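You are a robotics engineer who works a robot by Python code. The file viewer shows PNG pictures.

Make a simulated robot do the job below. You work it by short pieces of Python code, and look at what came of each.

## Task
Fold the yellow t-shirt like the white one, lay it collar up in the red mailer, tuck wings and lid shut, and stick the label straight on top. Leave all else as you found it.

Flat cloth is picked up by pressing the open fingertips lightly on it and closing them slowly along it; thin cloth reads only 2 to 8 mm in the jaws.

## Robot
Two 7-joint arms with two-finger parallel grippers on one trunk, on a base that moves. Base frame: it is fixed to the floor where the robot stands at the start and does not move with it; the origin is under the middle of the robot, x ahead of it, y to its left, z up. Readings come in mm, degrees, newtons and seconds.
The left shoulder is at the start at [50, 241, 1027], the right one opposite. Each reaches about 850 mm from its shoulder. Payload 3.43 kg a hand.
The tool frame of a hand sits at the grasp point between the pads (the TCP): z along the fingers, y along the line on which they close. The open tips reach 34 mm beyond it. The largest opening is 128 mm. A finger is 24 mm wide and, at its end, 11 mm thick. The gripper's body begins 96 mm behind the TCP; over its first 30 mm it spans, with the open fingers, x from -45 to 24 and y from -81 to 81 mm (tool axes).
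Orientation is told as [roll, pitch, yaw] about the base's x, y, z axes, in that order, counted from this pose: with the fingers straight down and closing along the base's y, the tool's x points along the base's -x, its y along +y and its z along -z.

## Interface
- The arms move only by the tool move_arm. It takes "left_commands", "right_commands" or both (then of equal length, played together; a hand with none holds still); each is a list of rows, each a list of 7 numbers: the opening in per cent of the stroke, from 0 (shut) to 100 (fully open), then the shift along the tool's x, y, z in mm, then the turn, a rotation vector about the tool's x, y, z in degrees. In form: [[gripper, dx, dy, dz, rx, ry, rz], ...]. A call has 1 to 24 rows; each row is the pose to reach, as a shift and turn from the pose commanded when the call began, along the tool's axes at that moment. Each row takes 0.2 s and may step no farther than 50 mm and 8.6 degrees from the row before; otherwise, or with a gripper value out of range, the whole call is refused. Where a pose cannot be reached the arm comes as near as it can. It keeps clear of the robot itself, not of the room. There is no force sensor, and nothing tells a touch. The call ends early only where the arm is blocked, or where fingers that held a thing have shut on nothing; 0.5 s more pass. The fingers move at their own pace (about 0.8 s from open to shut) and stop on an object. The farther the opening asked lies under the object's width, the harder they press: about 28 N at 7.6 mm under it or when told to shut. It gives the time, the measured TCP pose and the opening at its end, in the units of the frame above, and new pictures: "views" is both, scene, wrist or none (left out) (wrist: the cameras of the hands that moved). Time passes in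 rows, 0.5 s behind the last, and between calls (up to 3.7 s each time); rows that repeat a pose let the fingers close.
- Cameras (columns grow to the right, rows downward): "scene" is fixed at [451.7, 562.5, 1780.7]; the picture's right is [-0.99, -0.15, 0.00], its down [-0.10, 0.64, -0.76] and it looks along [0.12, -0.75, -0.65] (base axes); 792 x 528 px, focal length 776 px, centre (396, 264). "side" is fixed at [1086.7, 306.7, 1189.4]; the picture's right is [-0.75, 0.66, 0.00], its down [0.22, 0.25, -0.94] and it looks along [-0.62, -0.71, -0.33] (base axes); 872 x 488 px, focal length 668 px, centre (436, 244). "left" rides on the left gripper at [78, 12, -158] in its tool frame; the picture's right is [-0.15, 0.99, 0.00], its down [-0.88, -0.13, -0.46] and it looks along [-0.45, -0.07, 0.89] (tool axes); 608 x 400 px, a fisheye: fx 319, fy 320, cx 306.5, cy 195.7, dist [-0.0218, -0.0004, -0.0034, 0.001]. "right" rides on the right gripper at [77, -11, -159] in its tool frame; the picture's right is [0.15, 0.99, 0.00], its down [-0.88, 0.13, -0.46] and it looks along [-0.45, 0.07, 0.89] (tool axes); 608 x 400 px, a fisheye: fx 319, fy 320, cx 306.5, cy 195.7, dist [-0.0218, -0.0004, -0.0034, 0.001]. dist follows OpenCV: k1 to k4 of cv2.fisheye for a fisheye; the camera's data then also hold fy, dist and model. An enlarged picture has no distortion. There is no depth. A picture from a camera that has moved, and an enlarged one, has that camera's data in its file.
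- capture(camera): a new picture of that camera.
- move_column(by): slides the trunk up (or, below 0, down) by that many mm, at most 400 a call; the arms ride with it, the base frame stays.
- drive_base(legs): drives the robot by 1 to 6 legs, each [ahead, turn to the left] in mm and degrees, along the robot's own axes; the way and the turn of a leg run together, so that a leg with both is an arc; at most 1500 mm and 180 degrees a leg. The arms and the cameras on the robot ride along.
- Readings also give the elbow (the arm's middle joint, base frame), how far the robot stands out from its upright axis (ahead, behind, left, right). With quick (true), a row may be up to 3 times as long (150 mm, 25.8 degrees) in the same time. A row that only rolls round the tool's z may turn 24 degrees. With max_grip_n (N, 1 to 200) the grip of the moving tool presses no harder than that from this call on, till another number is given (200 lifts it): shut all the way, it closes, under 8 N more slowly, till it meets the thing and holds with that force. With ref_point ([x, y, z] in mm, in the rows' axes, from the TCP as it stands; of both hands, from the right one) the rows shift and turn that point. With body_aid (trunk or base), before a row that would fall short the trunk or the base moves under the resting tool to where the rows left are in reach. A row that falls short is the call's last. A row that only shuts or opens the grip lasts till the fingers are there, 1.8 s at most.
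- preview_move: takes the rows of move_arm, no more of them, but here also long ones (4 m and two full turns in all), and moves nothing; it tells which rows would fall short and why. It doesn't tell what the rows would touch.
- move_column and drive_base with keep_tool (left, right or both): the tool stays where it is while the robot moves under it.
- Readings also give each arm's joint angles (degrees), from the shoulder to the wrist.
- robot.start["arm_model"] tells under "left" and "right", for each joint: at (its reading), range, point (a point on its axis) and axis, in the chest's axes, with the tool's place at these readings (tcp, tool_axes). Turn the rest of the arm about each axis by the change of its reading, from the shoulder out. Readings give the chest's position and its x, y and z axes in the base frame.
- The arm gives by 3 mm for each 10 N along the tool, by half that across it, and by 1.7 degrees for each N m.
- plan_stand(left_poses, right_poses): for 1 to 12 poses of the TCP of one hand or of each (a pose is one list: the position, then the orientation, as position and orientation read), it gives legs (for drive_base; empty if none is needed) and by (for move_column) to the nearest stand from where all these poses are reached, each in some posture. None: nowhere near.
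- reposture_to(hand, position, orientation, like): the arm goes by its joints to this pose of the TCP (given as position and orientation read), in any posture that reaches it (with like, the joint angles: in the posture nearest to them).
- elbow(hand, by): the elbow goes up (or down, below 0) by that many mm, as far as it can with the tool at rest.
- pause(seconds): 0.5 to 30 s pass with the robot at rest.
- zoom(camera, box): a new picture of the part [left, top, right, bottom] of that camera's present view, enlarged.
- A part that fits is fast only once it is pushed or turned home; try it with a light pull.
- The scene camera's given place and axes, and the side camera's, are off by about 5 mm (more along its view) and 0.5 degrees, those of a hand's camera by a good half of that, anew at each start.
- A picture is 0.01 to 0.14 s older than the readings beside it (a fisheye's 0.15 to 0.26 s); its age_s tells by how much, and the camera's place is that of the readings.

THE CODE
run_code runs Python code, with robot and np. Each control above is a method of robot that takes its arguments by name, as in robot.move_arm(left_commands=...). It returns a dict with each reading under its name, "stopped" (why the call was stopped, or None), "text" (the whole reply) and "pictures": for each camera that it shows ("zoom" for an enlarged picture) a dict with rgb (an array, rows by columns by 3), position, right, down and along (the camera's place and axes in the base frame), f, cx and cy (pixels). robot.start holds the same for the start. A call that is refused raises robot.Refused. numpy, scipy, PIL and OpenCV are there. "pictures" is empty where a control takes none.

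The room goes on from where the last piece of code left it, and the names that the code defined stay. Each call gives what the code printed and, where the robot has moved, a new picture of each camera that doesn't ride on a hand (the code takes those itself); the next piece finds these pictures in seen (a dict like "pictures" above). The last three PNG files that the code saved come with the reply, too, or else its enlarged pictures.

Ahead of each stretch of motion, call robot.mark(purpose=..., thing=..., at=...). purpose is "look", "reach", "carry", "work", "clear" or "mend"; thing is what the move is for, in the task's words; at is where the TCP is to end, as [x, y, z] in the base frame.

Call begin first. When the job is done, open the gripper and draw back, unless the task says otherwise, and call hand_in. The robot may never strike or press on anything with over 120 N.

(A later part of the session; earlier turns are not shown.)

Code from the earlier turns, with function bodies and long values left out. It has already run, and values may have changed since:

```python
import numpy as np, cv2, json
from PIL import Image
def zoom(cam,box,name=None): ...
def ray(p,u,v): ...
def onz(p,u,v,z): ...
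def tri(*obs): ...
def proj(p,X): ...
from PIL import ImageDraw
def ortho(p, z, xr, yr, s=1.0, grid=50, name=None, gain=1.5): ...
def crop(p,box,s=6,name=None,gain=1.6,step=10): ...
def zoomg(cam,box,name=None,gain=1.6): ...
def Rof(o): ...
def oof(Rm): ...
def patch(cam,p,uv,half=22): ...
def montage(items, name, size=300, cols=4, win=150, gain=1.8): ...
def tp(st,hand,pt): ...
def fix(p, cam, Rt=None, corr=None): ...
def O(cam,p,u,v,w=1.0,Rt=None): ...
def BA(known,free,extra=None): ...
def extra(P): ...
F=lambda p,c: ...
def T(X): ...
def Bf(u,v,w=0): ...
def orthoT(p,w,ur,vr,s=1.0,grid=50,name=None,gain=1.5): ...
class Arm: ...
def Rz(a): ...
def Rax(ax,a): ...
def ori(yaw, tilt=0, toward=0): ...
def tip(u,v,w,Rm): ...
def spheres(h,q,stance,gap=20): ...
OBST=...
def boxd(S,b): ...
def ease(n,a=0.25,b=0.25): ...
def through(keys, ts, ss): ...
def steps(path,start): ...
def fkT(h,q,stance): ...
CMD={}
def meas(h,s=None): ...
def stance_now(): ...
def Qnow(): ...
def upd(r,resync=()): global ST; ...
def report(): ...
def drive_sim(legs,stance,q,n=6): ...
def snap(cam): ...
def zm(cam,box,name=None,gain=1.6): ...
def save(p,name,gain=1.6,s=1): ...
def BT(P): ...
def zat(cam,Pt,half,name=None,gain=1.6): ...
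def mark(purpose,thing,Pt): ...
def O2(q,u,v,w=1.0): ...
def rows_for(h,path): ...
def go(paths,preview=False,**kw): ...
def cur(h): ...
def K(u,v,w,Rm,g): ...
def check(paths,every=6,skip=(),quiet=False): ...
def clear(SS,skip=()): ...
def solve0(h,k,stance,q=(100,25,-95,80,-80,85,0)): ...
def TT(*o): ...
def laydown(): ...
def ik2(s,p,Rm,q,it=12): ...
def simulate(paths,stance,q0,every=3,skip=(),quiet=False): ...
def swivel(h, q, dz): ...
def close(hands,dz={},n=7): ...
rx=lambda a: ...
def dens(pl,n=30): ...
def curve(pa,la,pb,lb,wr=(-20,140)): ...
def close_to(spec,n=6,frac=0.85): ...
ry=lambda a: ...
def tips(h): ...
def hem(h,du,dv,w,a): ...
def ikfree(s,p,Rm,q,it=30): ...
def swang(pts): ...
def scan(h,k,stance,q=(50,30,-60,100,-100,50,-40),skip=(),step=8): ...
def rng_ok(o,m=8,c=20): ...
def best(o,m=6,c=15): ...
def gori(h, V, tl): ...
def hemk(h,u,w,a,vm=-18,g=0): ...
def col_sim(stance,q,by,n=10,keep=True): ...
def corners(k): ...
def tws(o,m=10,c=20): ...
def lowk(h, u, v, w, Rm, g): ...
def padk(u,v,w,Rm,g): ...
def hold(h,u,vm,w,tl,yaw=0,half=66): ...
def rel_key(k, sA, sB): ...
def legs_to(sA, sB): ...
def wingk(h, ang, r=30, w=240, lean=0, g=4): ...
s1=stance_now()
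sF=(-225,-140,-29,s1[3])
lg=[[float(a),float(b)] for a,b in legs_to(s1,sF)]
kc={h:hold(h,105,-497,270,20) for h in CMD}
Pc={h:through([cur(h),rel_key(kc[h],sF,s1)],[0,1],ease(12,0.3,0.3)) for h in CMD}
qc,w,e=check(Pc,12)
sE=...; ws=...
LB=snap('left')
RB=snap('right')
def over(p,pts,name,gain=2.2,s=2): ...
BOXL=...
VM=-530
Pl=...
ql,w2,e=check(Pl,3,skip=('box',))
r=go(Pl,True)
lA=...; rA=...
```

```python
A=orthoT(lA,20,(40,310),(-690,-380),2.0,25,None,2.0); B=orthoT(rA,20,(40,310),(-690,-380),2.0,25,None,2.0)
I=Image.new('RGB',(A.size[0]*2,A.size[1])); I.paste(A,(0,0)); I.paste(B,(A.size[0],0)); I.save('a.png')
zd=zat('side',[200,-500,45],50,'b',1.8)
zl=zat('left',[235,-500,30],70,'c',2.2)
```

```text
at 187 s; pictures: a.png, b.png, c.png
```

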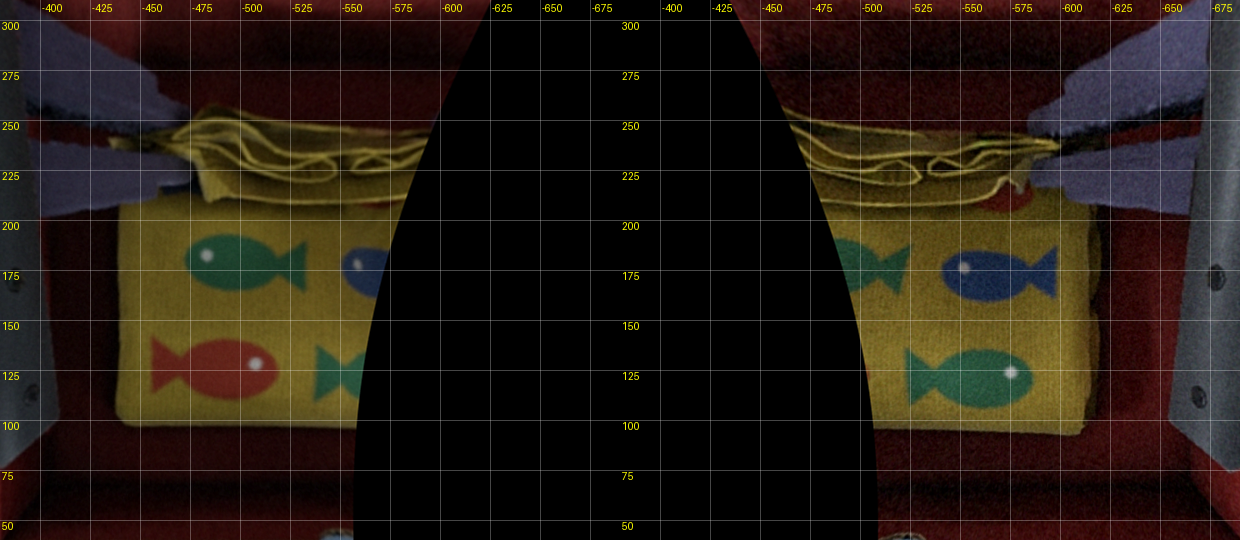

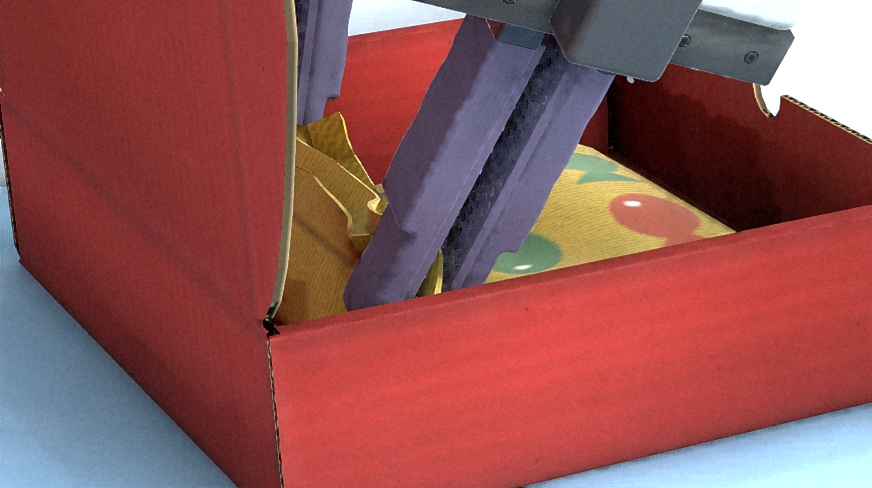

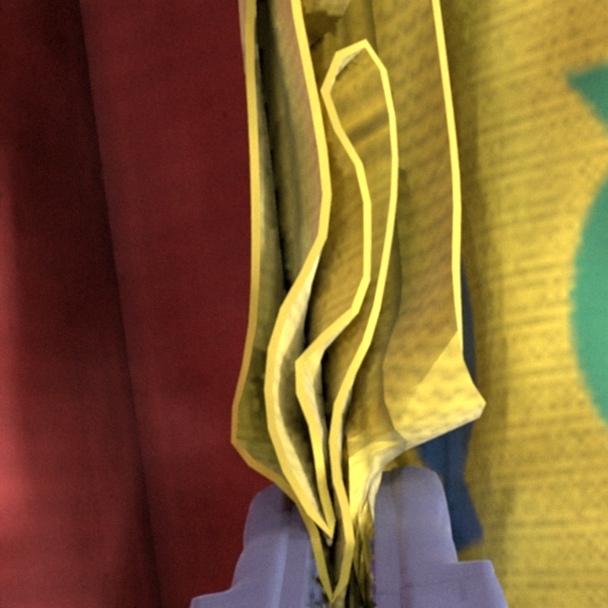

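```python
Pl={h:through([cur(h),hold(h,222,VM,27,21),hold(h,205,VM,26,19)],[0,1,3],ease(5)*3) for h in CMD}
ql,w2,e=check(Pl,5,skip=('box',))
r=go(Pl,True)
if 'every row' in r['text'] and w2[0]>15:
    mark('carry','yellow t-shirt',Pl['left'][-1][0])
    go(Pl)
    lA=snap('left'); rA=snap('right')
    A=orthoT(lA,20,(40,310),(-690,-380),2.0,25,None,2.0); B=orthoT(rA,20,(40,310),(-690,-380),2.0,25,None,2.0)
    I=Image.new('RGB',(A.size[0]*2,A.size[1])); I.paste(A,(0,0)); I.paste(B,(A.size[0],0)); I.save('a.png')
    over(rA,BOXL,'b',1.8)
    zd=zat('side',[200,-500,45],50,'c',1.8)
```

```text
left 5 max step [6.2 0.8]
right 5 max step [6.2 0.8]
0  l e0/0 q[  69    7  -96   80 -137   64   20] el[193 -75 327] r e0/0 q[  73   30  -93   48  -63   59 -118] el[-141 -623  357] [(26, 'r.wrist-wall'), (33, 'l.body-lid')]
4  l e0/0 q[  69    7  -95   82 -136   65   21] el[191 -76 324] r e0/0 q[  74   33  -95   52  -64   59 -115] el[-153 -631  361] [(26, 'r.wrist-wall'), (46, 'l.body-box')]
worst (26, 'r.wrist-wall') ik err 0.1
preview: every row is in reach
EXTRA ["left joints allow a turn about the tool's z of: [220.0, -180.0]", "right joints allow a turn about the tool's z of: [300.0, -60.0]"]
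t 188.0 stopped None stance [-231.3 -137.3  -29.3  438. ]
left tip [ 206.3 -464.5   27.8] meas-cmd [ 1.1 -0.3  1.7] rot [-0.2 -0.4  0. ] gap 8.0 q [  69    7  -95   82 -137   65   22] el [191. -76. 324.]
right tip [ 205.5 -595.9   27.2] meas-cmd [0.3 0.2 1.2] rot [-0.  -0.2 -0.3] gap 7.3 q [  74   33  -94   52  -64   59 -115] el [-155. -632.  360.]
at 188 s; pictures: scene, side, a.png, b.png, c.png
```

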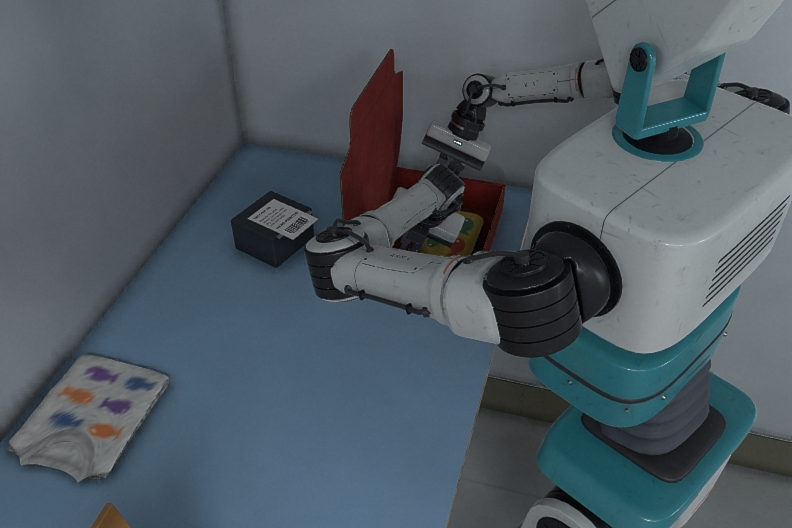

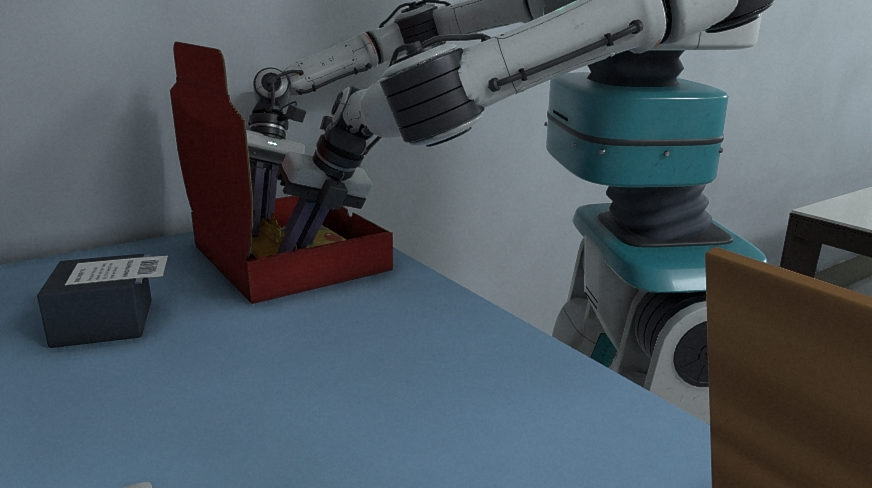

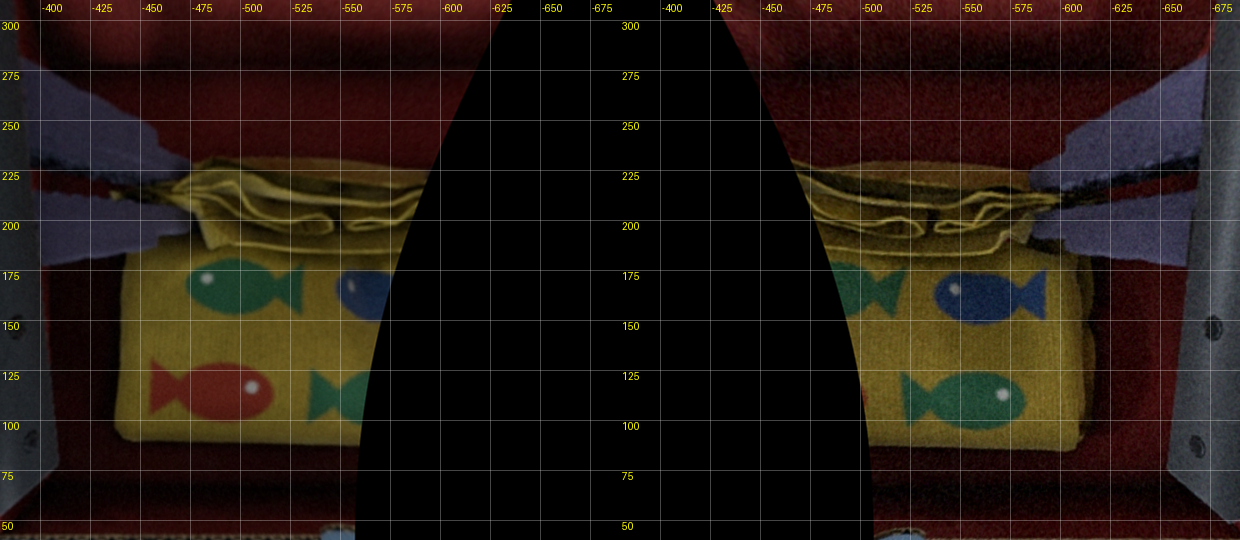

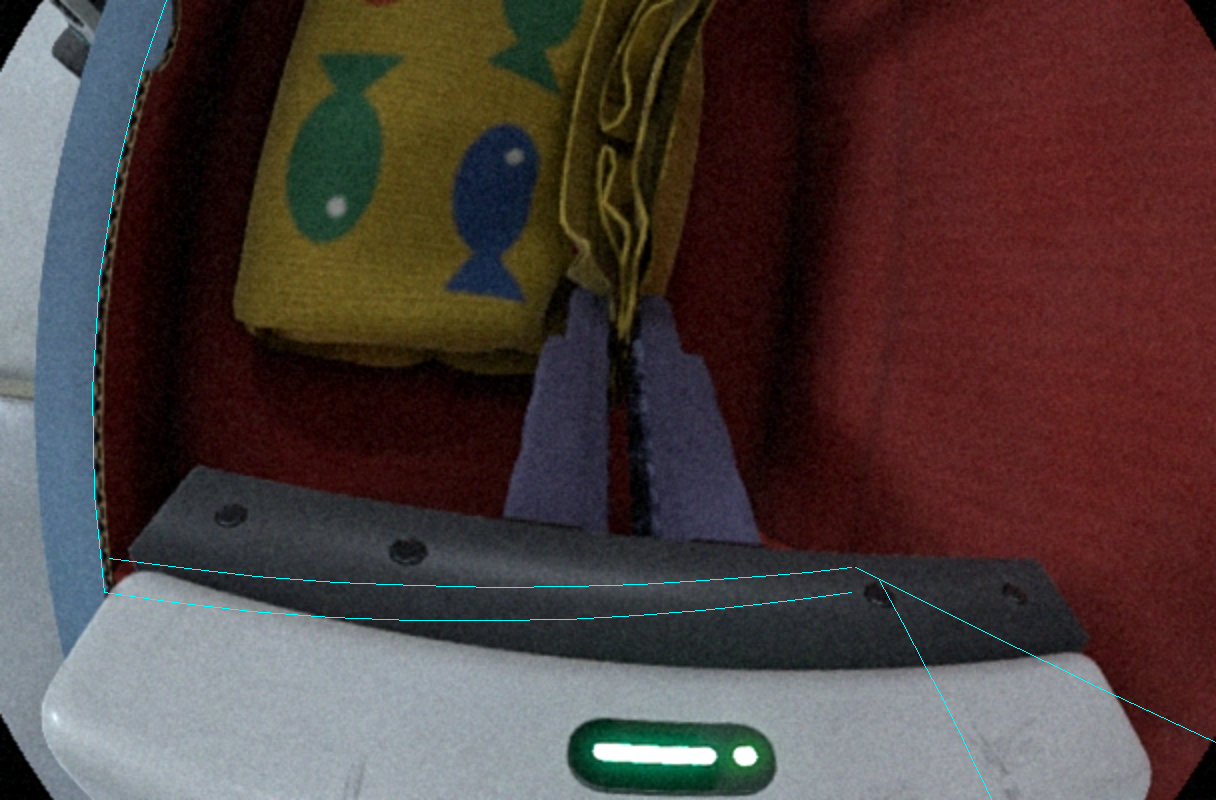

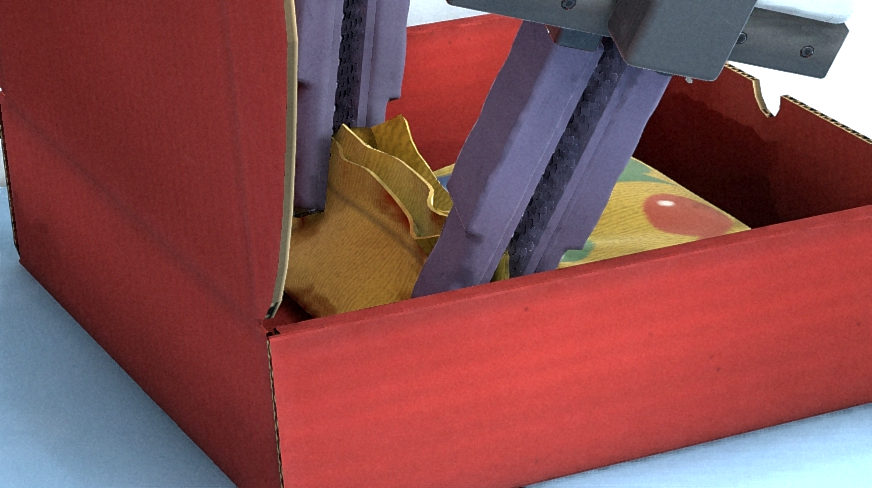

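```python
Pl={h:through([cur(h),hold(h,192,VM,26.5,19),hold(h,193,VM,33,18.5),hold(h,208,VM,39,16.5),hold(h,227,VM,37,14)],[0,3,4,5.5,8],np.arange(1,9)) for h in CMD}
ql,w2,e=check(Pl,8,skip=('box',))
r=go(Pl,True)
if 'every row' in r['text'] and w2[0]>10:
    mark('carry','yellow t-shirt',Pl['left'][-1][0])
    go(Pl)
    lA=snap('left'); rA=snap('right')
    A=orthoT(lA,20,(40,310),(-690,-380),2.0,25,None,2.0); B=orthoT(rA,20,(40,310),(-690,-380),2.0,25,None,2.0)
    I=Image.new('RGB',(A.size[0]*2,A.size[1])); I.paste(A,(0,0)); I.paste(B,(A.size[0],0)); I.save('a.png')
    over(rA,BOXL,'b',1.8)
    zd=zat('side',[200,-500,45],50,'c',1.8)
```

```text
left 8 max step [11.3  1.3]
right 8 max step [11.3  1.3]
0  l e0/0 q[  68    7  -95   83 -137   66   22] el[190 -77 322] r e0/0 q[  74   35  -95   54  -64   59 -115] el[-161 -636  362] [(26, 'r.wrist-wall'), (46, 'l.body-box')]
7  l e0/0 q[  70    9  -92   78 -127   62   13] el[198 -68 332] r e0/0 q[  76   22  -95   34  -62   69 -118] el[-104 -597  364] [(12, 'l.body-lid'), (12, 'l.body-wings')]
worst (12, 'l.body-lid') ik err 0.0
preview: every row is in reach
EXTRA ["left joints allow a turn about the tool's z of: [200.0, -190.0]", "right joints allow a turn about the tool's z of: [300.0, -50.0]"]
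t 190.2 stopped None stance [-231.4 -137.7  -29.3  438. ]
left tip [ 227.6 -464.1   37.7] meas-cmd [ 0.4 -0.   0.6] rot [-0.2 -0.2  0.2] gap 7.8 q [  70    9  -92   78 -128   62   13] el [198. -68. 330.]
right tip [ 226.9 -595.4   37.4] meas-cmd [-0.2  0.5  0.3] rot [ 0.2 -0.2  0. ] gap 7.3 q [  76   22  -94   35  -63   69 -118] el [-106. -598.  364.]
at 193 s; pictures: scene, side, a.png, b.png, c.png
```

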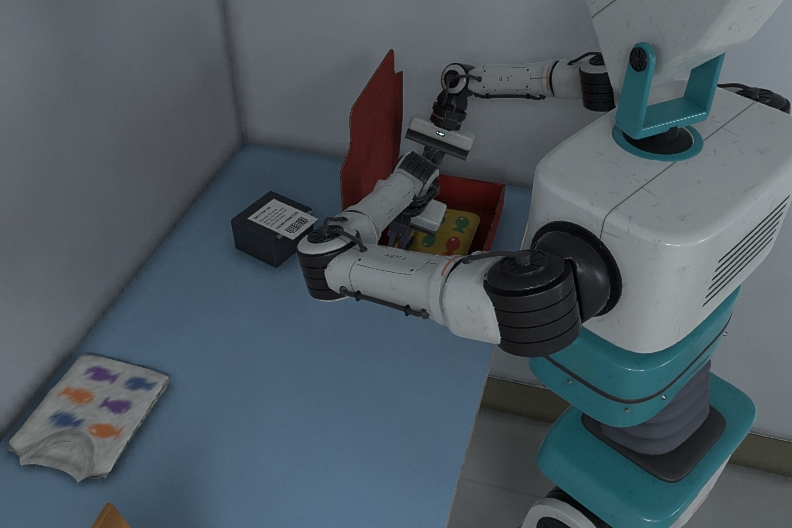

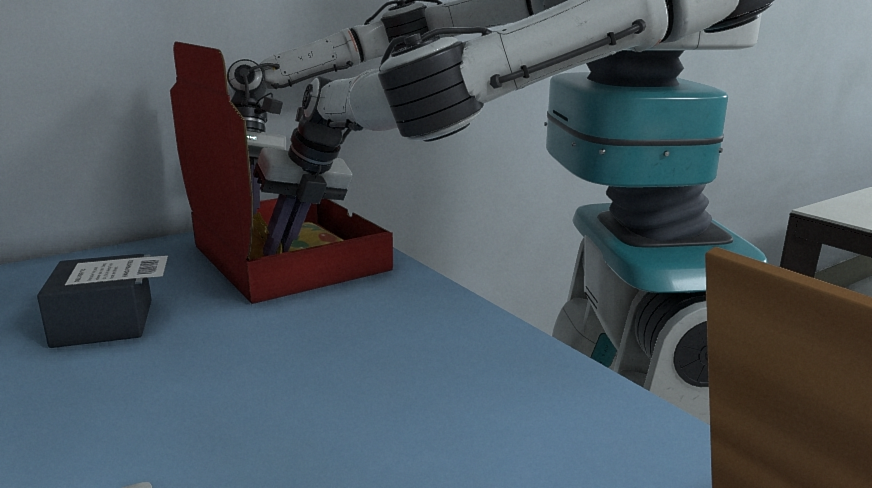

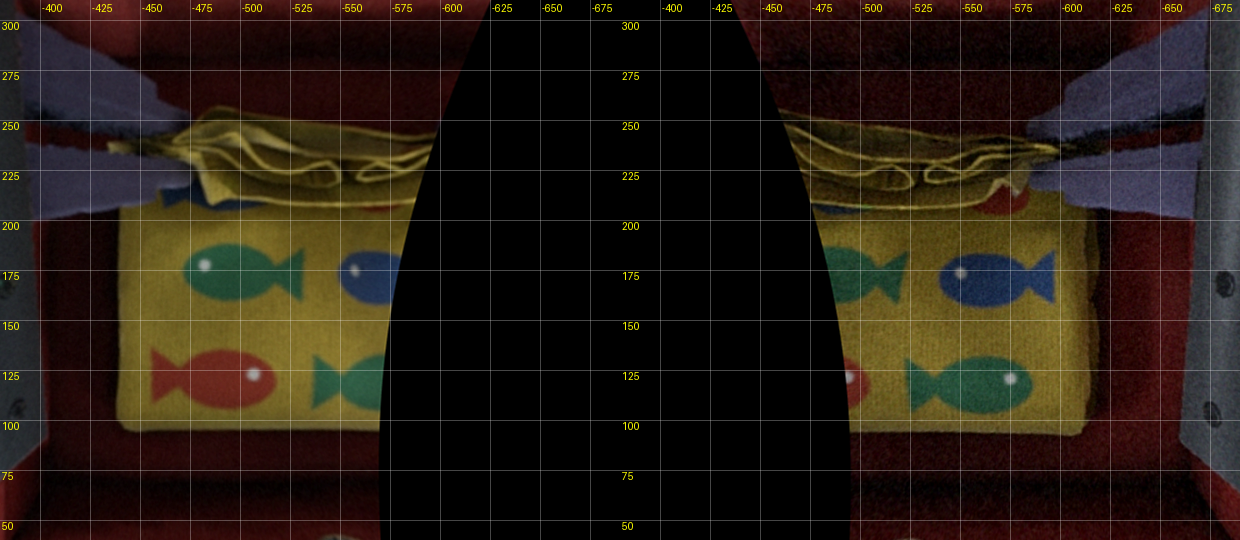

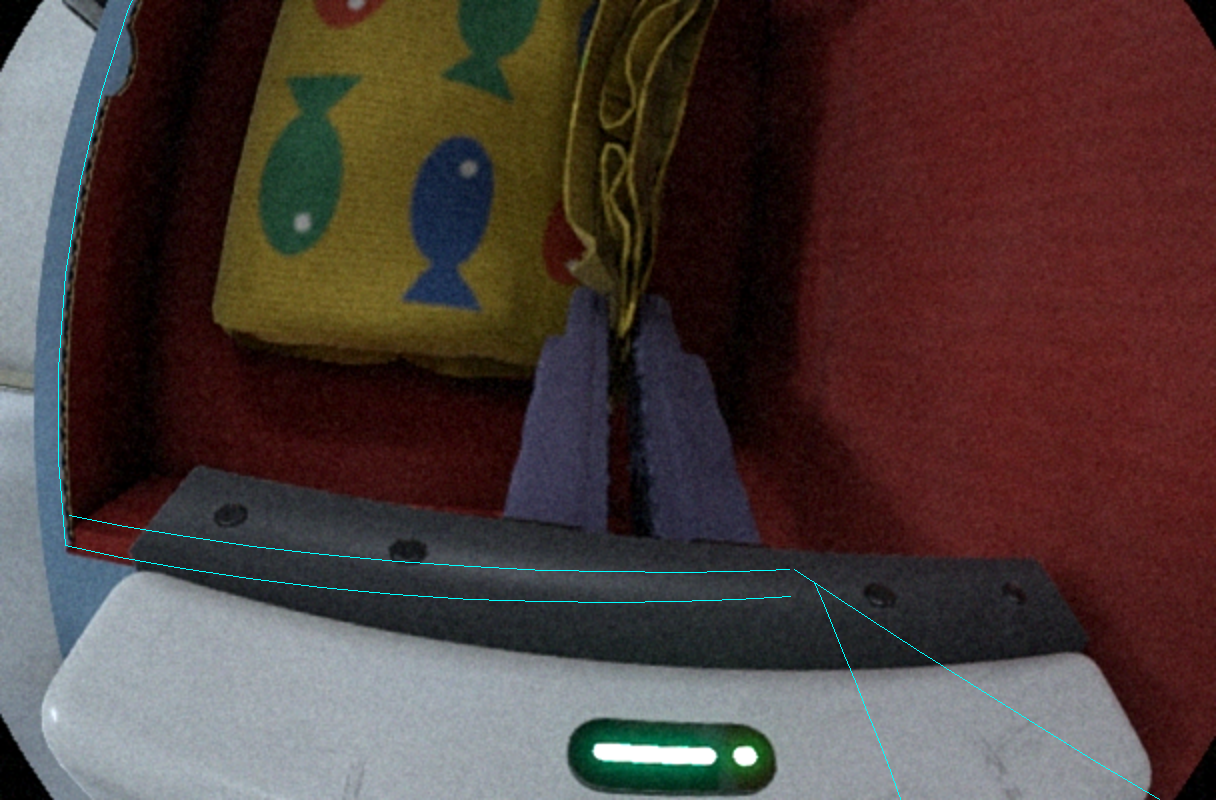

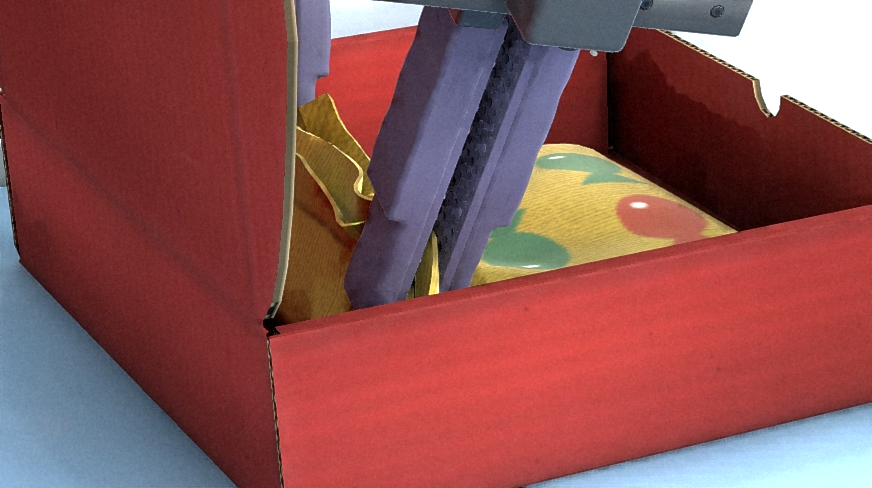

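```python
Pl={}
for h,s in(('left',1),('right',-1)):
    v0=VM+s*66
    Rr=lambda a:gori(h,22,a)
    c=corners(cur(h)[:2]+(7.6,)); print(h,np.round(c[c[:,2].argmin()],1))
    Pl[h]=[lowk(h,212,v0,22,Rr(15),12),lowk(h,210,v0,16,Rr(16),22),lowk(h,204,v0,15,Rr(17),36),lowk(h,197,v0,15,Rr(18),50),lowk(h,191,v0,15,Rr(18),64),lowk(h,190,v0,19,Rr(18),68),
           lowk(h,190,v0,34,Rr(19),68),lowk(h,188,v0,58,Rr(20),68),lowk(h,183,v0,86,Rr(21),68),lowk(h,178,v0,106,Rr(22),68)]
    print([np.round(corners(k)[:,0].max()) for k in Pl[h]])
ql,w2,e=check(Pl,3,skip=('box',))
r=go(Pl,True)
if 'every row' in r['text'] and w2[0]>10:
    mark('clear','yellow t-shirt',Pl['left'][-1][0])
    go(Pl)
    lA=snap('left'); rA=snap('right')
    A=orthoT(lA,20,(40,310),(-690,-380),2.0,25,None,2.0); B=orthoT(rA,20,(40,310),(-690,-380),2.0,25,None,2.0)
    I=Image.new('RGB',(A.size[0]*2,A.size[1])); I.paste(A,(0,0)); I.paste(B,(A.size[0],0)); I.save('a.png')
    over(rA,BOXL,'b',1.8); over(lA,BOXL,'c',1.8)
```

```text
left [ 213.7 -452.9   29.1]
[np.float64(246.0), np.float64(254.0), np.float64(261.0), np.float64(267.0), np.float64(274.0), np.float64(277.0), np.float64(277.0), np.float64(274.0), np.float64(269.0), np.float64(263.0)]
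right [ 213.7 -607.1   29.1]
[np.float64(246.0), np.float64(254.0), np.float64(261.0), np.float64(267.0), np.float64(274.0), np.float64(277.0), np.float64(277.0), np.float64(274.0), np.float64(269.0), np.float64(263.0)]
left 10 max step [29.1  1. ]
right 10 max step [29.1  1. ]
0  l e0/0 q[  69    9  -92   77 -129   62   14] el[196 -69 328] r e0/0 q[  75   22  -94   35  -63   68 -119] el[-106 -597  360] [(13, 'l.body-lid'), (13, 'l.body-wings')]
3  l e0/0 q[  69    8  -94   78 -133   63   16] el[195 -71 328] r e0/0 q[  74   25  -93   39  -63   64 -119] el[-119 -607  358] [(18, 'l.finger-lid'), (18, 'r.finger-lid')]
6  l e0/0 q[  71    9  -93   81 -132   65   17] el[200 -70 339] r e0/0 q[  76   28  -93   45  -63   64 -116] el[-128 -618  370] [(8, 'l.finger-lid'), (8, 'l.finger-wings')]
9  l e0/0 q[  78    9  -90   89 -130   75   20] el[209 -74 374] r e0/0 q[  83   38  -93   61  -64   64 -108] el[-167 -649  406] [(22, 'l.finger-lid'), (22, 'l.finger-wings')]
worst (8, 'l.finger-lid') ik err 0.0
preview: every row is in reach
at 197 s; pictures: scene, side
```

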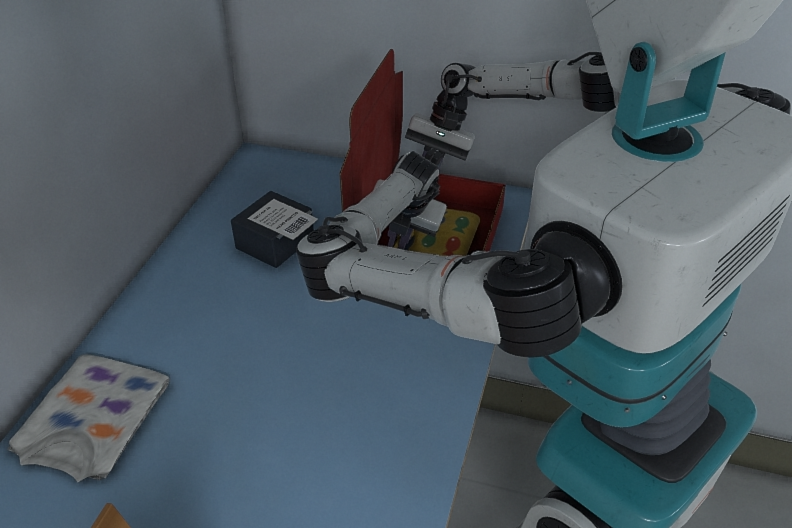

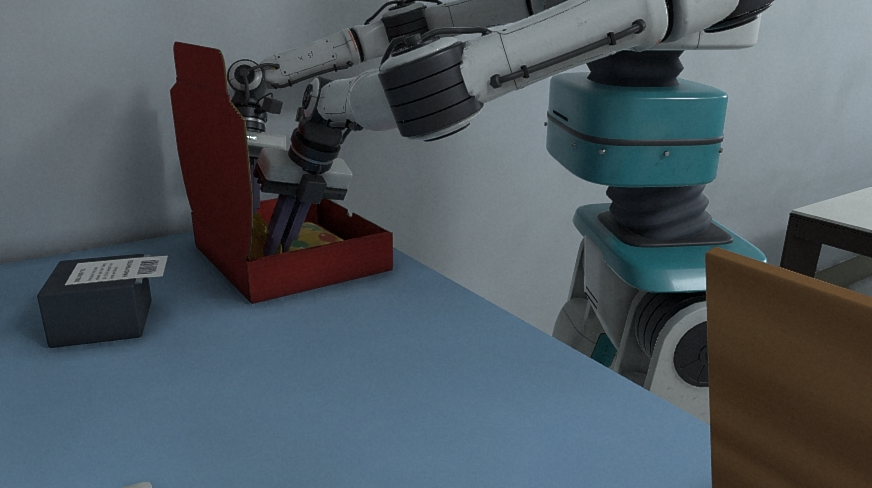

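```python
Pl={}
for h,s in(('left',1),('right',-1)):
    v0=VM+s*66
    Rr=lambda a:gori(h,22,a)
    Pl[h]=[lowk(h,212,v0,22,Rr(15),12),lowk(h,210,v0,16,Rr(16),22),lowk(h,204,v0,15,Rr(17),36),lowk(h,197,v0,15,Rr(18),50),lowk(h,191,v0,15,Rr(18),63),lowk(h,190,v0,19,Rr(18),65),
           lowk(h,190,v0,34,Rr(19),65),lowk(h,188,v0,58,Rr(20),65),lowk(h,183,v0,86,Rr(21),65),lowk(h,178,v0,106,Rr(22),65)]
ql,w2,e=check(Pl,30,skip=('box',))
if w2[0]>7:
    mark('clear','yellow t-shirt',Pl['left'][-1][0])
    go(Pl)
    lA=snap('left'); rA=snap('right')
    A=orthoT(lA,20,(40,310),(-690,-380),2.0,25,None,2.0); B=orthoT(rA,20,(40,310),(-690,-380),2.0,25,None,2.0)
    I=Image.new('RGB',(A.size[0]*2,A.size[1])); I.paste(A,(0,0)); I.paste(B,(A.size[0],0)); I.save('a.png')
    over(rA,BOXL,'b',1.8); over(lA,BOXL,'c',1.8)
```

```text
left 10 max step [29.1  1. ]
right 10 max step [29.1  1. ]
0  l e0/0 q[  69    9  -92   77 -129   62   14] el[196 -69 328] r e0/0 q[  75   22  -94   35  -63   68 -119] el[-106 -597  360] [(13, 'l.body-lid'), (13, 'l.body-wings')]
9  l e0/0 q[  78    9  -90   89 -130   75   20] el[208 -75 374] r e0/0 q[  83   38  -93   61  -64   64 -108] el[-168 -649  406] [(25, 'l.finger-lid'), (25, 'l.finger-wings')]
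worst (11, 'l.finger-lid') ik err 0.0
EXTRA ["left joints allow a turn about the tool's z of: [210.0, -180.0]", "right joints allow a turn about the tool's z of: [300.0, -60.0]"]
t 199.5 stopped None stance [-231.1 -137.6  -29.3  437. ]
left tip [ 218.4 -464.4  126.6] meas-cmd [ 0.1 -0.6  0.2] rot [0.2 0.  0.1] gap 66.0 q [  78    9  -90   89 -130   75   20] el [208. -76. 372.]
right tip [ 218.7 -596.3  126.3] meas-cmd [ 0.4 -0.4 -0.2] rot [ 0.2  0.2 -0.2] gap 63.4 q [  84   38  -95   61  -63   63 -108] el [-168. -649.  409.]
at 199 s; pictures: scene, side, a.png, b.png, c.png
```

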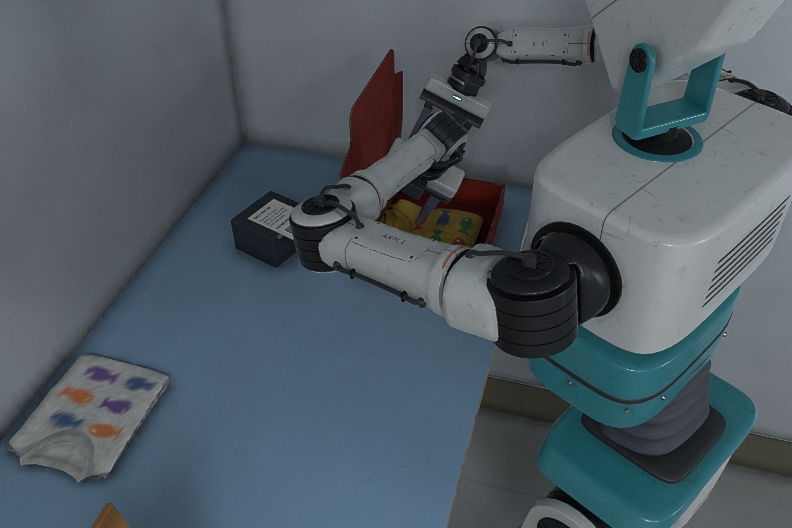

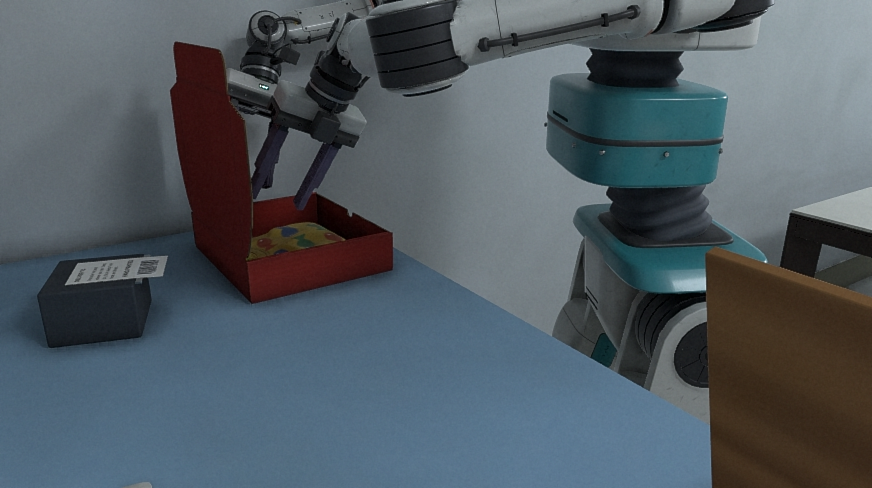

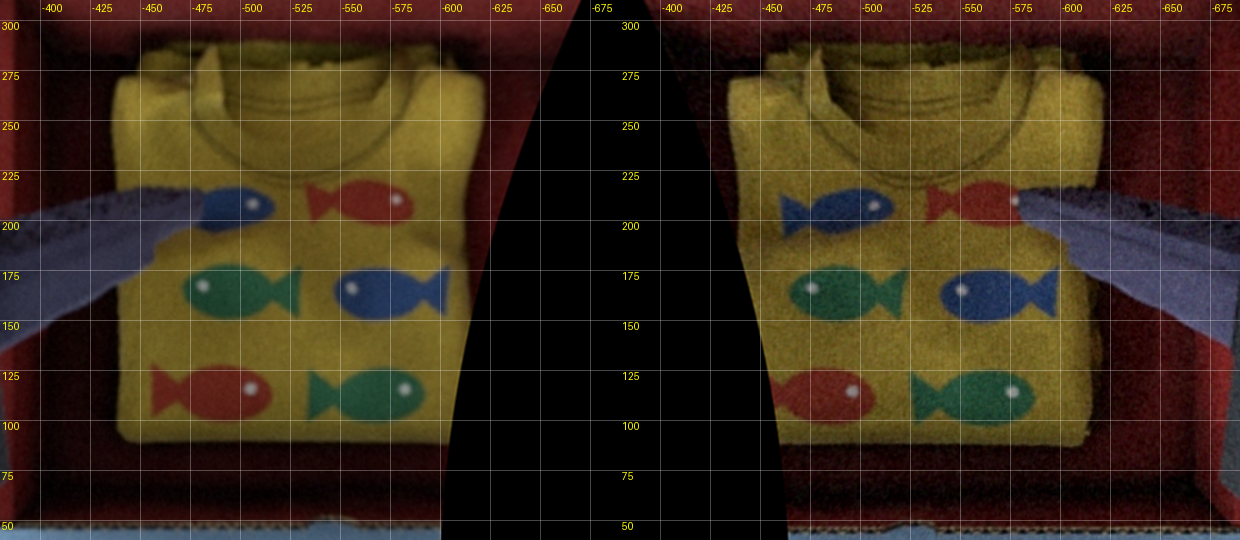

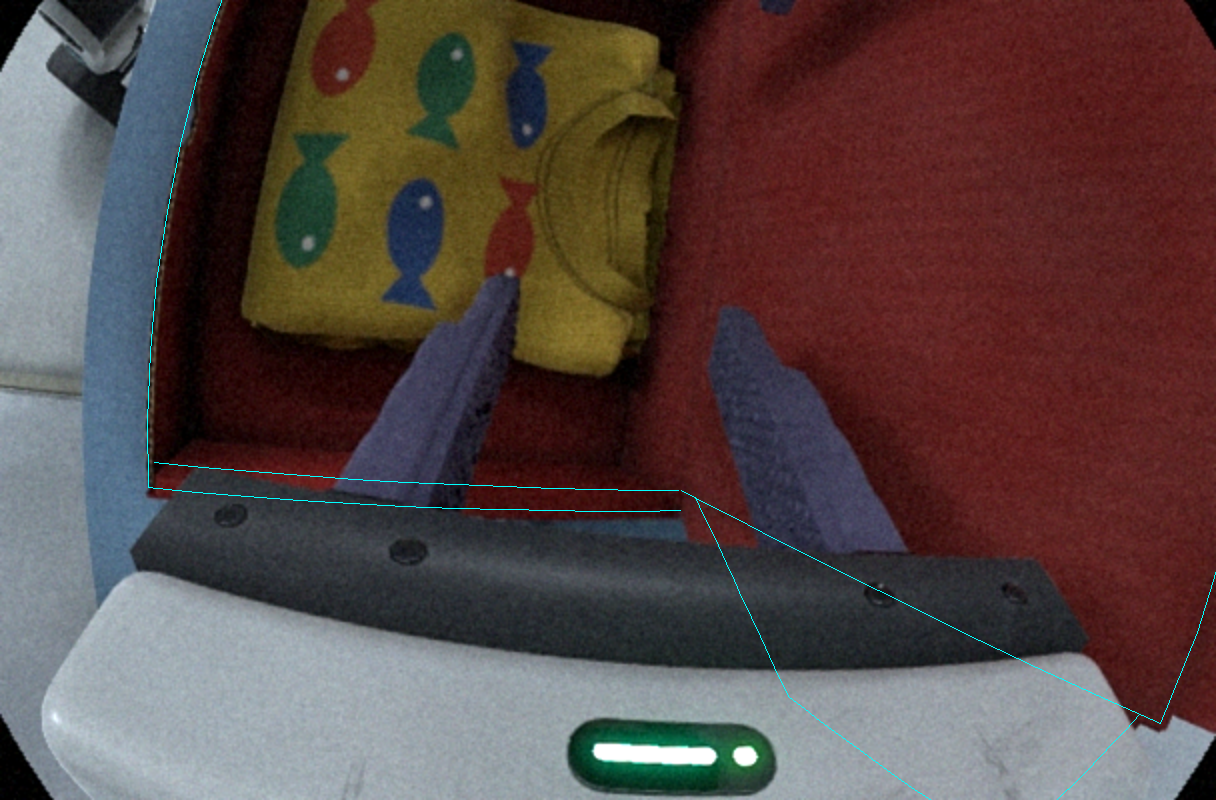

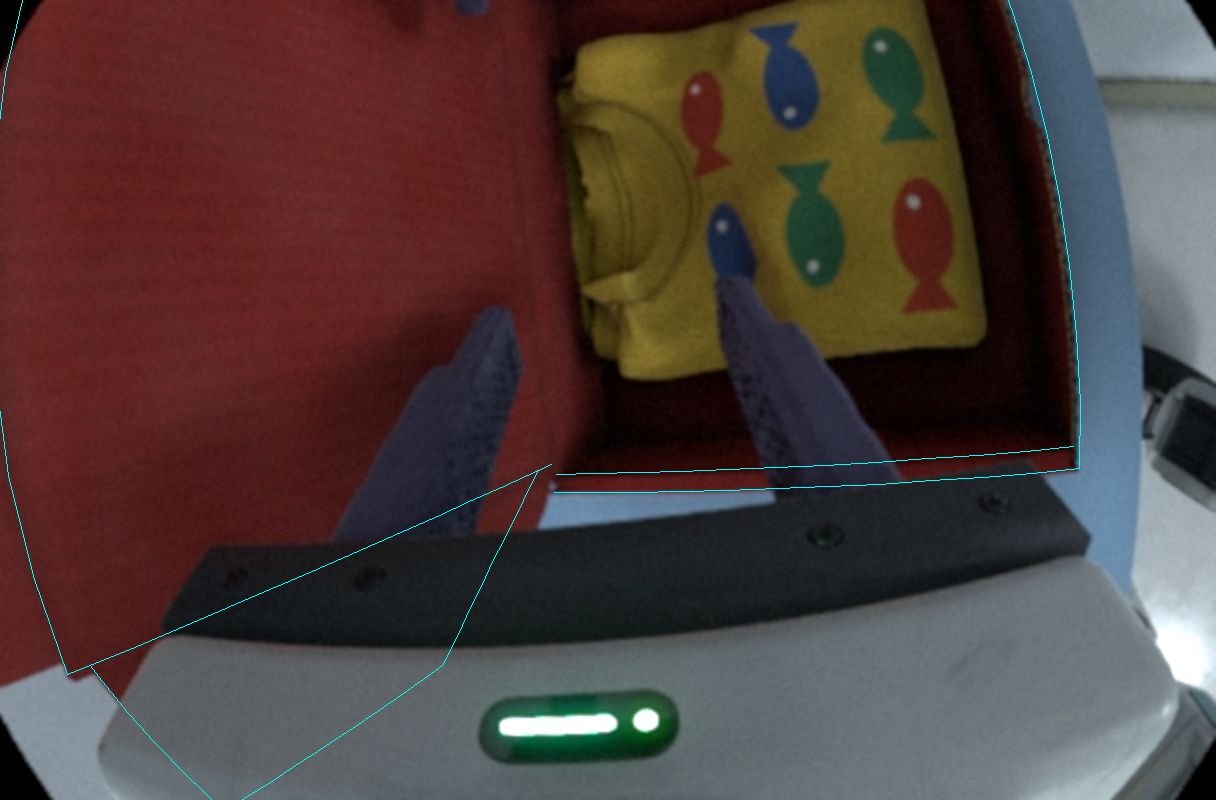

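```python
zl=zat('left',[190,-530,20],125,'a',2.0); zr=zat('right',[190,-530,20],125,'b',2.0); zd=zat('side',[190,-530,30],45,'c',1.8)
SL=snap('left'); SR=snap('right')
```

```text
at 199 s; pictures: a.png, b.png, c.png
```

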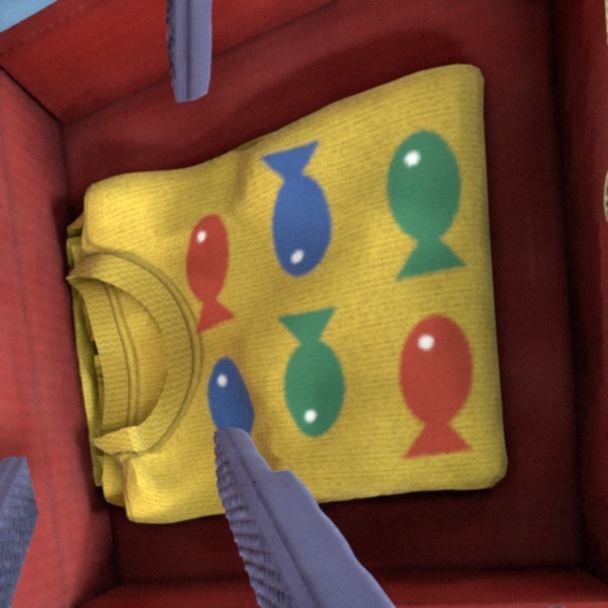

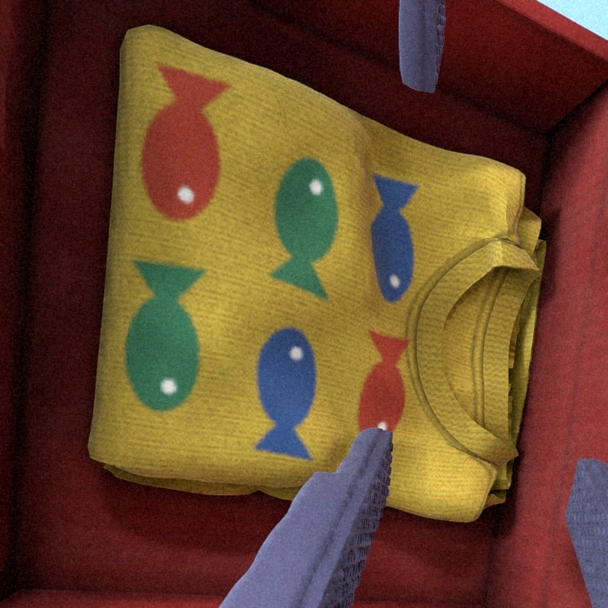

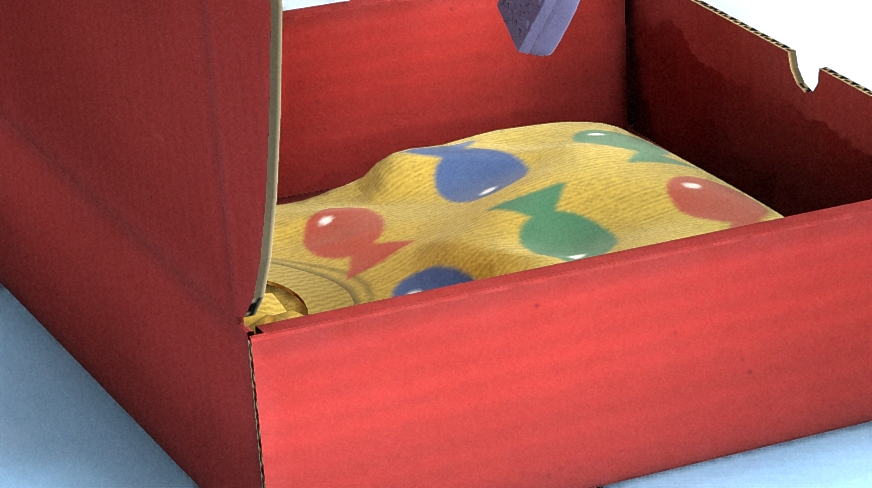

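```python
for n,a,b in [('green1',(412,158),(168,386)),('red1',(426,342),(186,194)),('blue2',(296,256),(296,353)),('green2',(310,416),(316,186)),('red3',(201,236),(382,427)),('blue3',(221,381),(394,281)),('blue2 tail',(262,158),(311,458)),('green2 tail',(280,317),(327,298)),('collarL',(94,440),(539,269)),('collarR',(67,278),(519,456))]:
    print(n,TT((zl,*a),(zr,*b)))
```

```text
green1 (array([ 115.5, -577.2,   31.4]), [0.3, 0.3])
red1 (array([ 116.2, -502.1,   36.8]), [0.1, 0.1])
blue2 (array([ 164.8, -552.6,   28.8]), [0.2, 0.2])
green2 (array([ 165.6, -480. ,   29.9]), [0.1, 0.1])
red3 (array([ 210.8, -578.1,   18.3]), [0.2, 0.2])
blue3 (array([ 209.1, -505.8,   16. ]), [0.2, 0.2])
blue2 tail (array([ 175.7, -598.6,   29.7]), [0.3, 0.3])
green2 tail (array([ 174.5, -526.6,   33.2]), [0.4, 0.4])
collarL (array([ 278.8, -485.5,   33.9]), [0.7, 0.7])
collarR (array([ 293.8, -581. ,   12.4]), [1.1, 1.1])
at 199 s; pictures: none, as the robot has not moved
```

```python
HG=np.array([291.,0,66.5]); VC={'left':-403.,'right':-667.}
def lidT(a):
    Rm=ry(a); return lambda k:(HG+Rm@(k[0]-HG),Rm@k[1],k[2])
def wk(h,ang,a,s=177,r=40,lean=0,g=3):
    # fingers on the wing (folded in by ang), lid tipped by a; lean>0: wrist towards the crease
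    sg=1 if h=='left' else -1
    Rw=Rz(sg*ang); d=Rw@np.array([0,sg*r,0])
    return lidT(a)(K(291+d[0],VC[h]+d[1],66.5+s,Rw@ori(sg*90,lean,sg*90),g))
print(np.round(wk('left',0,20)[0]+34*wk('left',0,20)[1][:,2],1), np.round(wk('left',90,0)[0],1), np.round(wk('right',90,0)[0],1), np.round(wk('right',0,0,lean=10)[1][:,2],2))
OB0=dict(OBST)
for a in (18,26):
    print('======',a)
    A={'left':through([cur('left'),K(215,-420,235,gori('left',12,16),50),wk('left',0,3,s=238,g=40),wk('left',0,0,s=177,g=40)],[0,1.2,2.4,3.2],ease(13)*3.2),
       'right':through([cur('right'),K(195,-630,225,gori('right',10,22),50),wk('right',0,a,s=245,lean=10,g=40)],[0,1.2,2.4],ease(13)*2.4)}
    q,w,e=check(A,4)
    for n in('lid','wings'): OBST.pop(n)
    B={'left':[wk('left',0,x) for x in ease(5)*a]+[wk('left',0,a)]*3,'right':[A['right'][-1]]*5+[wk('right',0,a,s=x,lean=10) for x in(225,200,177)]}
    q,w,e=simulate(B,stance_now(),q,7)
    an=np.linspace(0,145,13)[1:]
    C={'left':[wk('left',x,a,lean=np.interp(x,[0,60,145],[0,0,-8])) for x in an],'right':[wk('right',x,a,lean=np.interp(x,[0,70,145],[10,10,-8])) for x in an]}
    q,w,e=simulate(C,stance_now(),q,2)
    OBST.update(OB0)
```

```text
[ 230.5 -363.   232.8] [ 251.  -403.   277.5] [ 251.  -667.   277.5] [ 0.  -0.2 -1. ]
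====== 18
left 13 max step [36.7  4.6]
right 13 max step [21.5  4. ]
0  l e0/0 q[  79    9  -89   90 -129   76   19] el[209 -75 377] r e0/0 q[  85   39  -95   63  -64   63 -107] el[-171 -652  413] [(26, 'l.finger-lid'), (26, 'l.finger-wings')]
4  l e0/0 q[  89    9  -80   88 -110   92   15] el[215 -77 435] r e0/0 q[ 95  45 -98  75 -71  65 -95] el[-201 -664  457] [(33, 'l.finger-lid'), (33, 'l.finger-wings')]
8  l e0/0 q[ 98   8 -75  61 -94 107  -8] el[209 -81 483] r e0/0 q[ 106   42 -101   74  -79   73  -88] el[-193 -655  499] [(22, 'l.finger-wings'), (30, 'l.finger-lid')]
12  l e0/0 q[ 92   9 -77  58 -96 102 -11] el[213 -79 451] r e0/0 q[ 110   35 -104   65  -85   77  -89] el[-165 -636  522] [(12, 'l.finger-wings'), (33, 'l.body-lid')]
worst (10, 'l.finger-wings') ik err 0.1
0  l e0/0 q[ 92  10 -77  63 -97 102  -8] el[215 -75 451] r e0/0 q[ 110   35 -104   65  -85   77  -89] el[-165 -636  522] [(41, 'r.body-wall'), (132, 'l.cam-r.cam')]
7  l e0/0 q[  92   10  -83   87 -106  102   13] el[217 -72 451] r e0/0 q[ 103   32 -105   62  -87   70  -88] el[-145 -633  493] [(41, 'r.body-wall'), (87, 'l.cam-r.cam')]
worst (41, 'r.body-wall') ik err 0.0
0  l e0/0 q[  91   10  -82   88 -107  103   26] el[216 -75 446] r e0/0 q[ 103   32 -106   61  -86   72  -76] el[-144 -631  494] [(42, 'r.body-wall'), (86, 'l.cam-r.cam')]
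2  l e0/0 q[  89    7  -81   88 -109  105   52] el[211 -85 436] r e0/0 q[ 103   31 -106   60  -83   76  -54] el[-141 -629  495] [(33, 'r.body-wall'), (100, 'l.cam-r.cam')]
4  l e0/0 q[  87    4  -79   86 -111  106   77] el[ 204 -100  426] r e0/0 q[ 103   31 -106   59  -80   79  -31] el[-139 -628  495] [(22, 'r.body-wall'), (134, 'l.body-r.body')]
6  l e0/0 q[  86    1  -78   84 -115  108  101] el[ 193 -117  419] r e0/0 q[ 103   34 -105   63  -77   76   -7] el[-155 -638  493] [(19, 'r.body-wall'), (103, 'l.body-r.body')]
8  l e0/0 q[  85   -4  -77   77 -120  110  123] el[ 178 -139  414] r e0/0 q[ 104   39 -106   74  -78   69   22] el[-181 -651  494] [(36, 'r.body-wall'), (71, 'l.body-r.body')]
10  l e0/0 q[  85  -10  -75   67 -124  111  142] el[ 158 -162  414] r e0/0 q[ 107   41 -109   82  -84   63   55] el[-190 -653  502] [(43, 'l.body-r.body'), (65, 'r.upper-wall')]
11  l e0/0 q[  85  -13  -74   61 -125  112  150] el[ 147 -174  417] r e0/0 q[ 108   39 -110   85  -88   63   72] el[-184 -649  508] [(33, 'l.body-r.body'), (69, 'r.upper-wall')]
worst (19, 'r.body-wall') ik err 0.0
====== 26
left 13 max step [36.7  4.6]
right 13 max step [21.7  4. ]
0  l e0/0 q[  79    9  -89   90 -129   76   19] el[209 -75 377] r e0/0 q[  85   38  -95   63  -63   63 -107] el[-171 -651  413] [(26, 'l.finger-lid'), (26, 'l.finger-wings')]
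4  l e0/0 q[  89    9  -80   88 -110   92   15] el[215 -77 435] r e0/0 q[ 96  44 -98  74 -70  66 -96] el[-198 -663  457] [(33, 'l.finger-lid'), (33, 'l.finger-wings')]
8  l e0/0 q[ 98   8 -75  61 -94 107  -8] el[209 -81 483] r e0/0 q[ 105   47 -101   82  -81   68  -85] el[-221 -666  493] [(22, 'l.finger-wings'), (30, 'l.finger-lid')]
12  l e0/0 q[ 92   9 -77  58 -96 102 -11] el[213 -79 451] r e0/0 q[ 110   49 -104   84  -90   68  -81] el[-233 -666  506] [(12, 'l.finger-wings'), (33, 'l.body-lid')]
worst (10, 'l.finger-wings') ik err 0.1
0  l e0/0 q[ 92  10 -78  65 -97 102  -7] el[216 -73 451] r e0/0 q[ 110   49 -104   84  -90   68  -81] el[-233 -666  506] [(41, 'r.body-wall'), (165, 'l.cam-r.cam')]
7  l e0/0 q[  92    7  -87   94 -111  104   23] el[210 -86 451] r e0/0 q[ 103   44 -106   79  -93   61  -80] el[-203 -662  484] [(41, 'r.body-wall'), (87, 'l.cam-r.cam')]
worst (41, 'r.body-wall') ik err 0.1
0  l e0/0 q[  91    7  -86   95 -112  105   36] el[209 -90 444] r e0/0 q[ 103   44 -106   79  -92   63  -68] el[-202 -661  485] [(42, 'r.body-wall'), (86, 'l.cam-r.cam')]
2  l e0/0 q[  88    4  -84   95 -115  108   61] el[ 203 -101  428] r e0/0 q[ 103   44 -105   78  -90   67  -46] el[-200 -661  485] [(33, 'r.body-wall'), (100, 'l.cam-r.cam')]
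4  l e0/0 q[  85    1  -82   92 -119  110   84] el[ 194 -115  413] r e0/0 q[ 103   43 -105   77  -86   69  -24] el[-198 -660  484] [(22, 'r.body-wall'), (134, 'l.body-r.body')]
6  l e0/0 q[  82   -3  -81   89 -124  112  107] el[ 181 -132  399] r e0/0 q[ 102   46 -104   80  -83   67   -1] el[-213 -666  479] [(19, 'r.body-wall'), (103, 'l.body-r.body')]
8  l e0/0 q[  80   -8  -79   83 -130  114  128] el[ 163 -152  390] r e0/0 q[ 102   51 -104   88  -86   60   27] el[-236 -673  475] [(36, 'r.body-wall'), (71, 'l.body-r.body')]
10  l e0/0 q[  82  -12  -79   73 -130  114  148] el[ 147 -172  399] r e0/0 q[ 103   52 -106   96  -95   56   62] el[-241 -674  478] [(43, 'l.body-r.body'), (44, 'r.upper-wall')]
11  l e0/0 q[  83  -15  -79   67 -130  114  158] el[ 138 -180  403] r e0/0 q[ 104   50 -107   98 -100   56   80] el[-235 -672  481] [(33, 'l.body-r.body'), (46, 'r.upper-wall')]
worst (19, 'r.body-wall') ik err 0.0
at 199 s; pictures: none, as the robot has not moved
```

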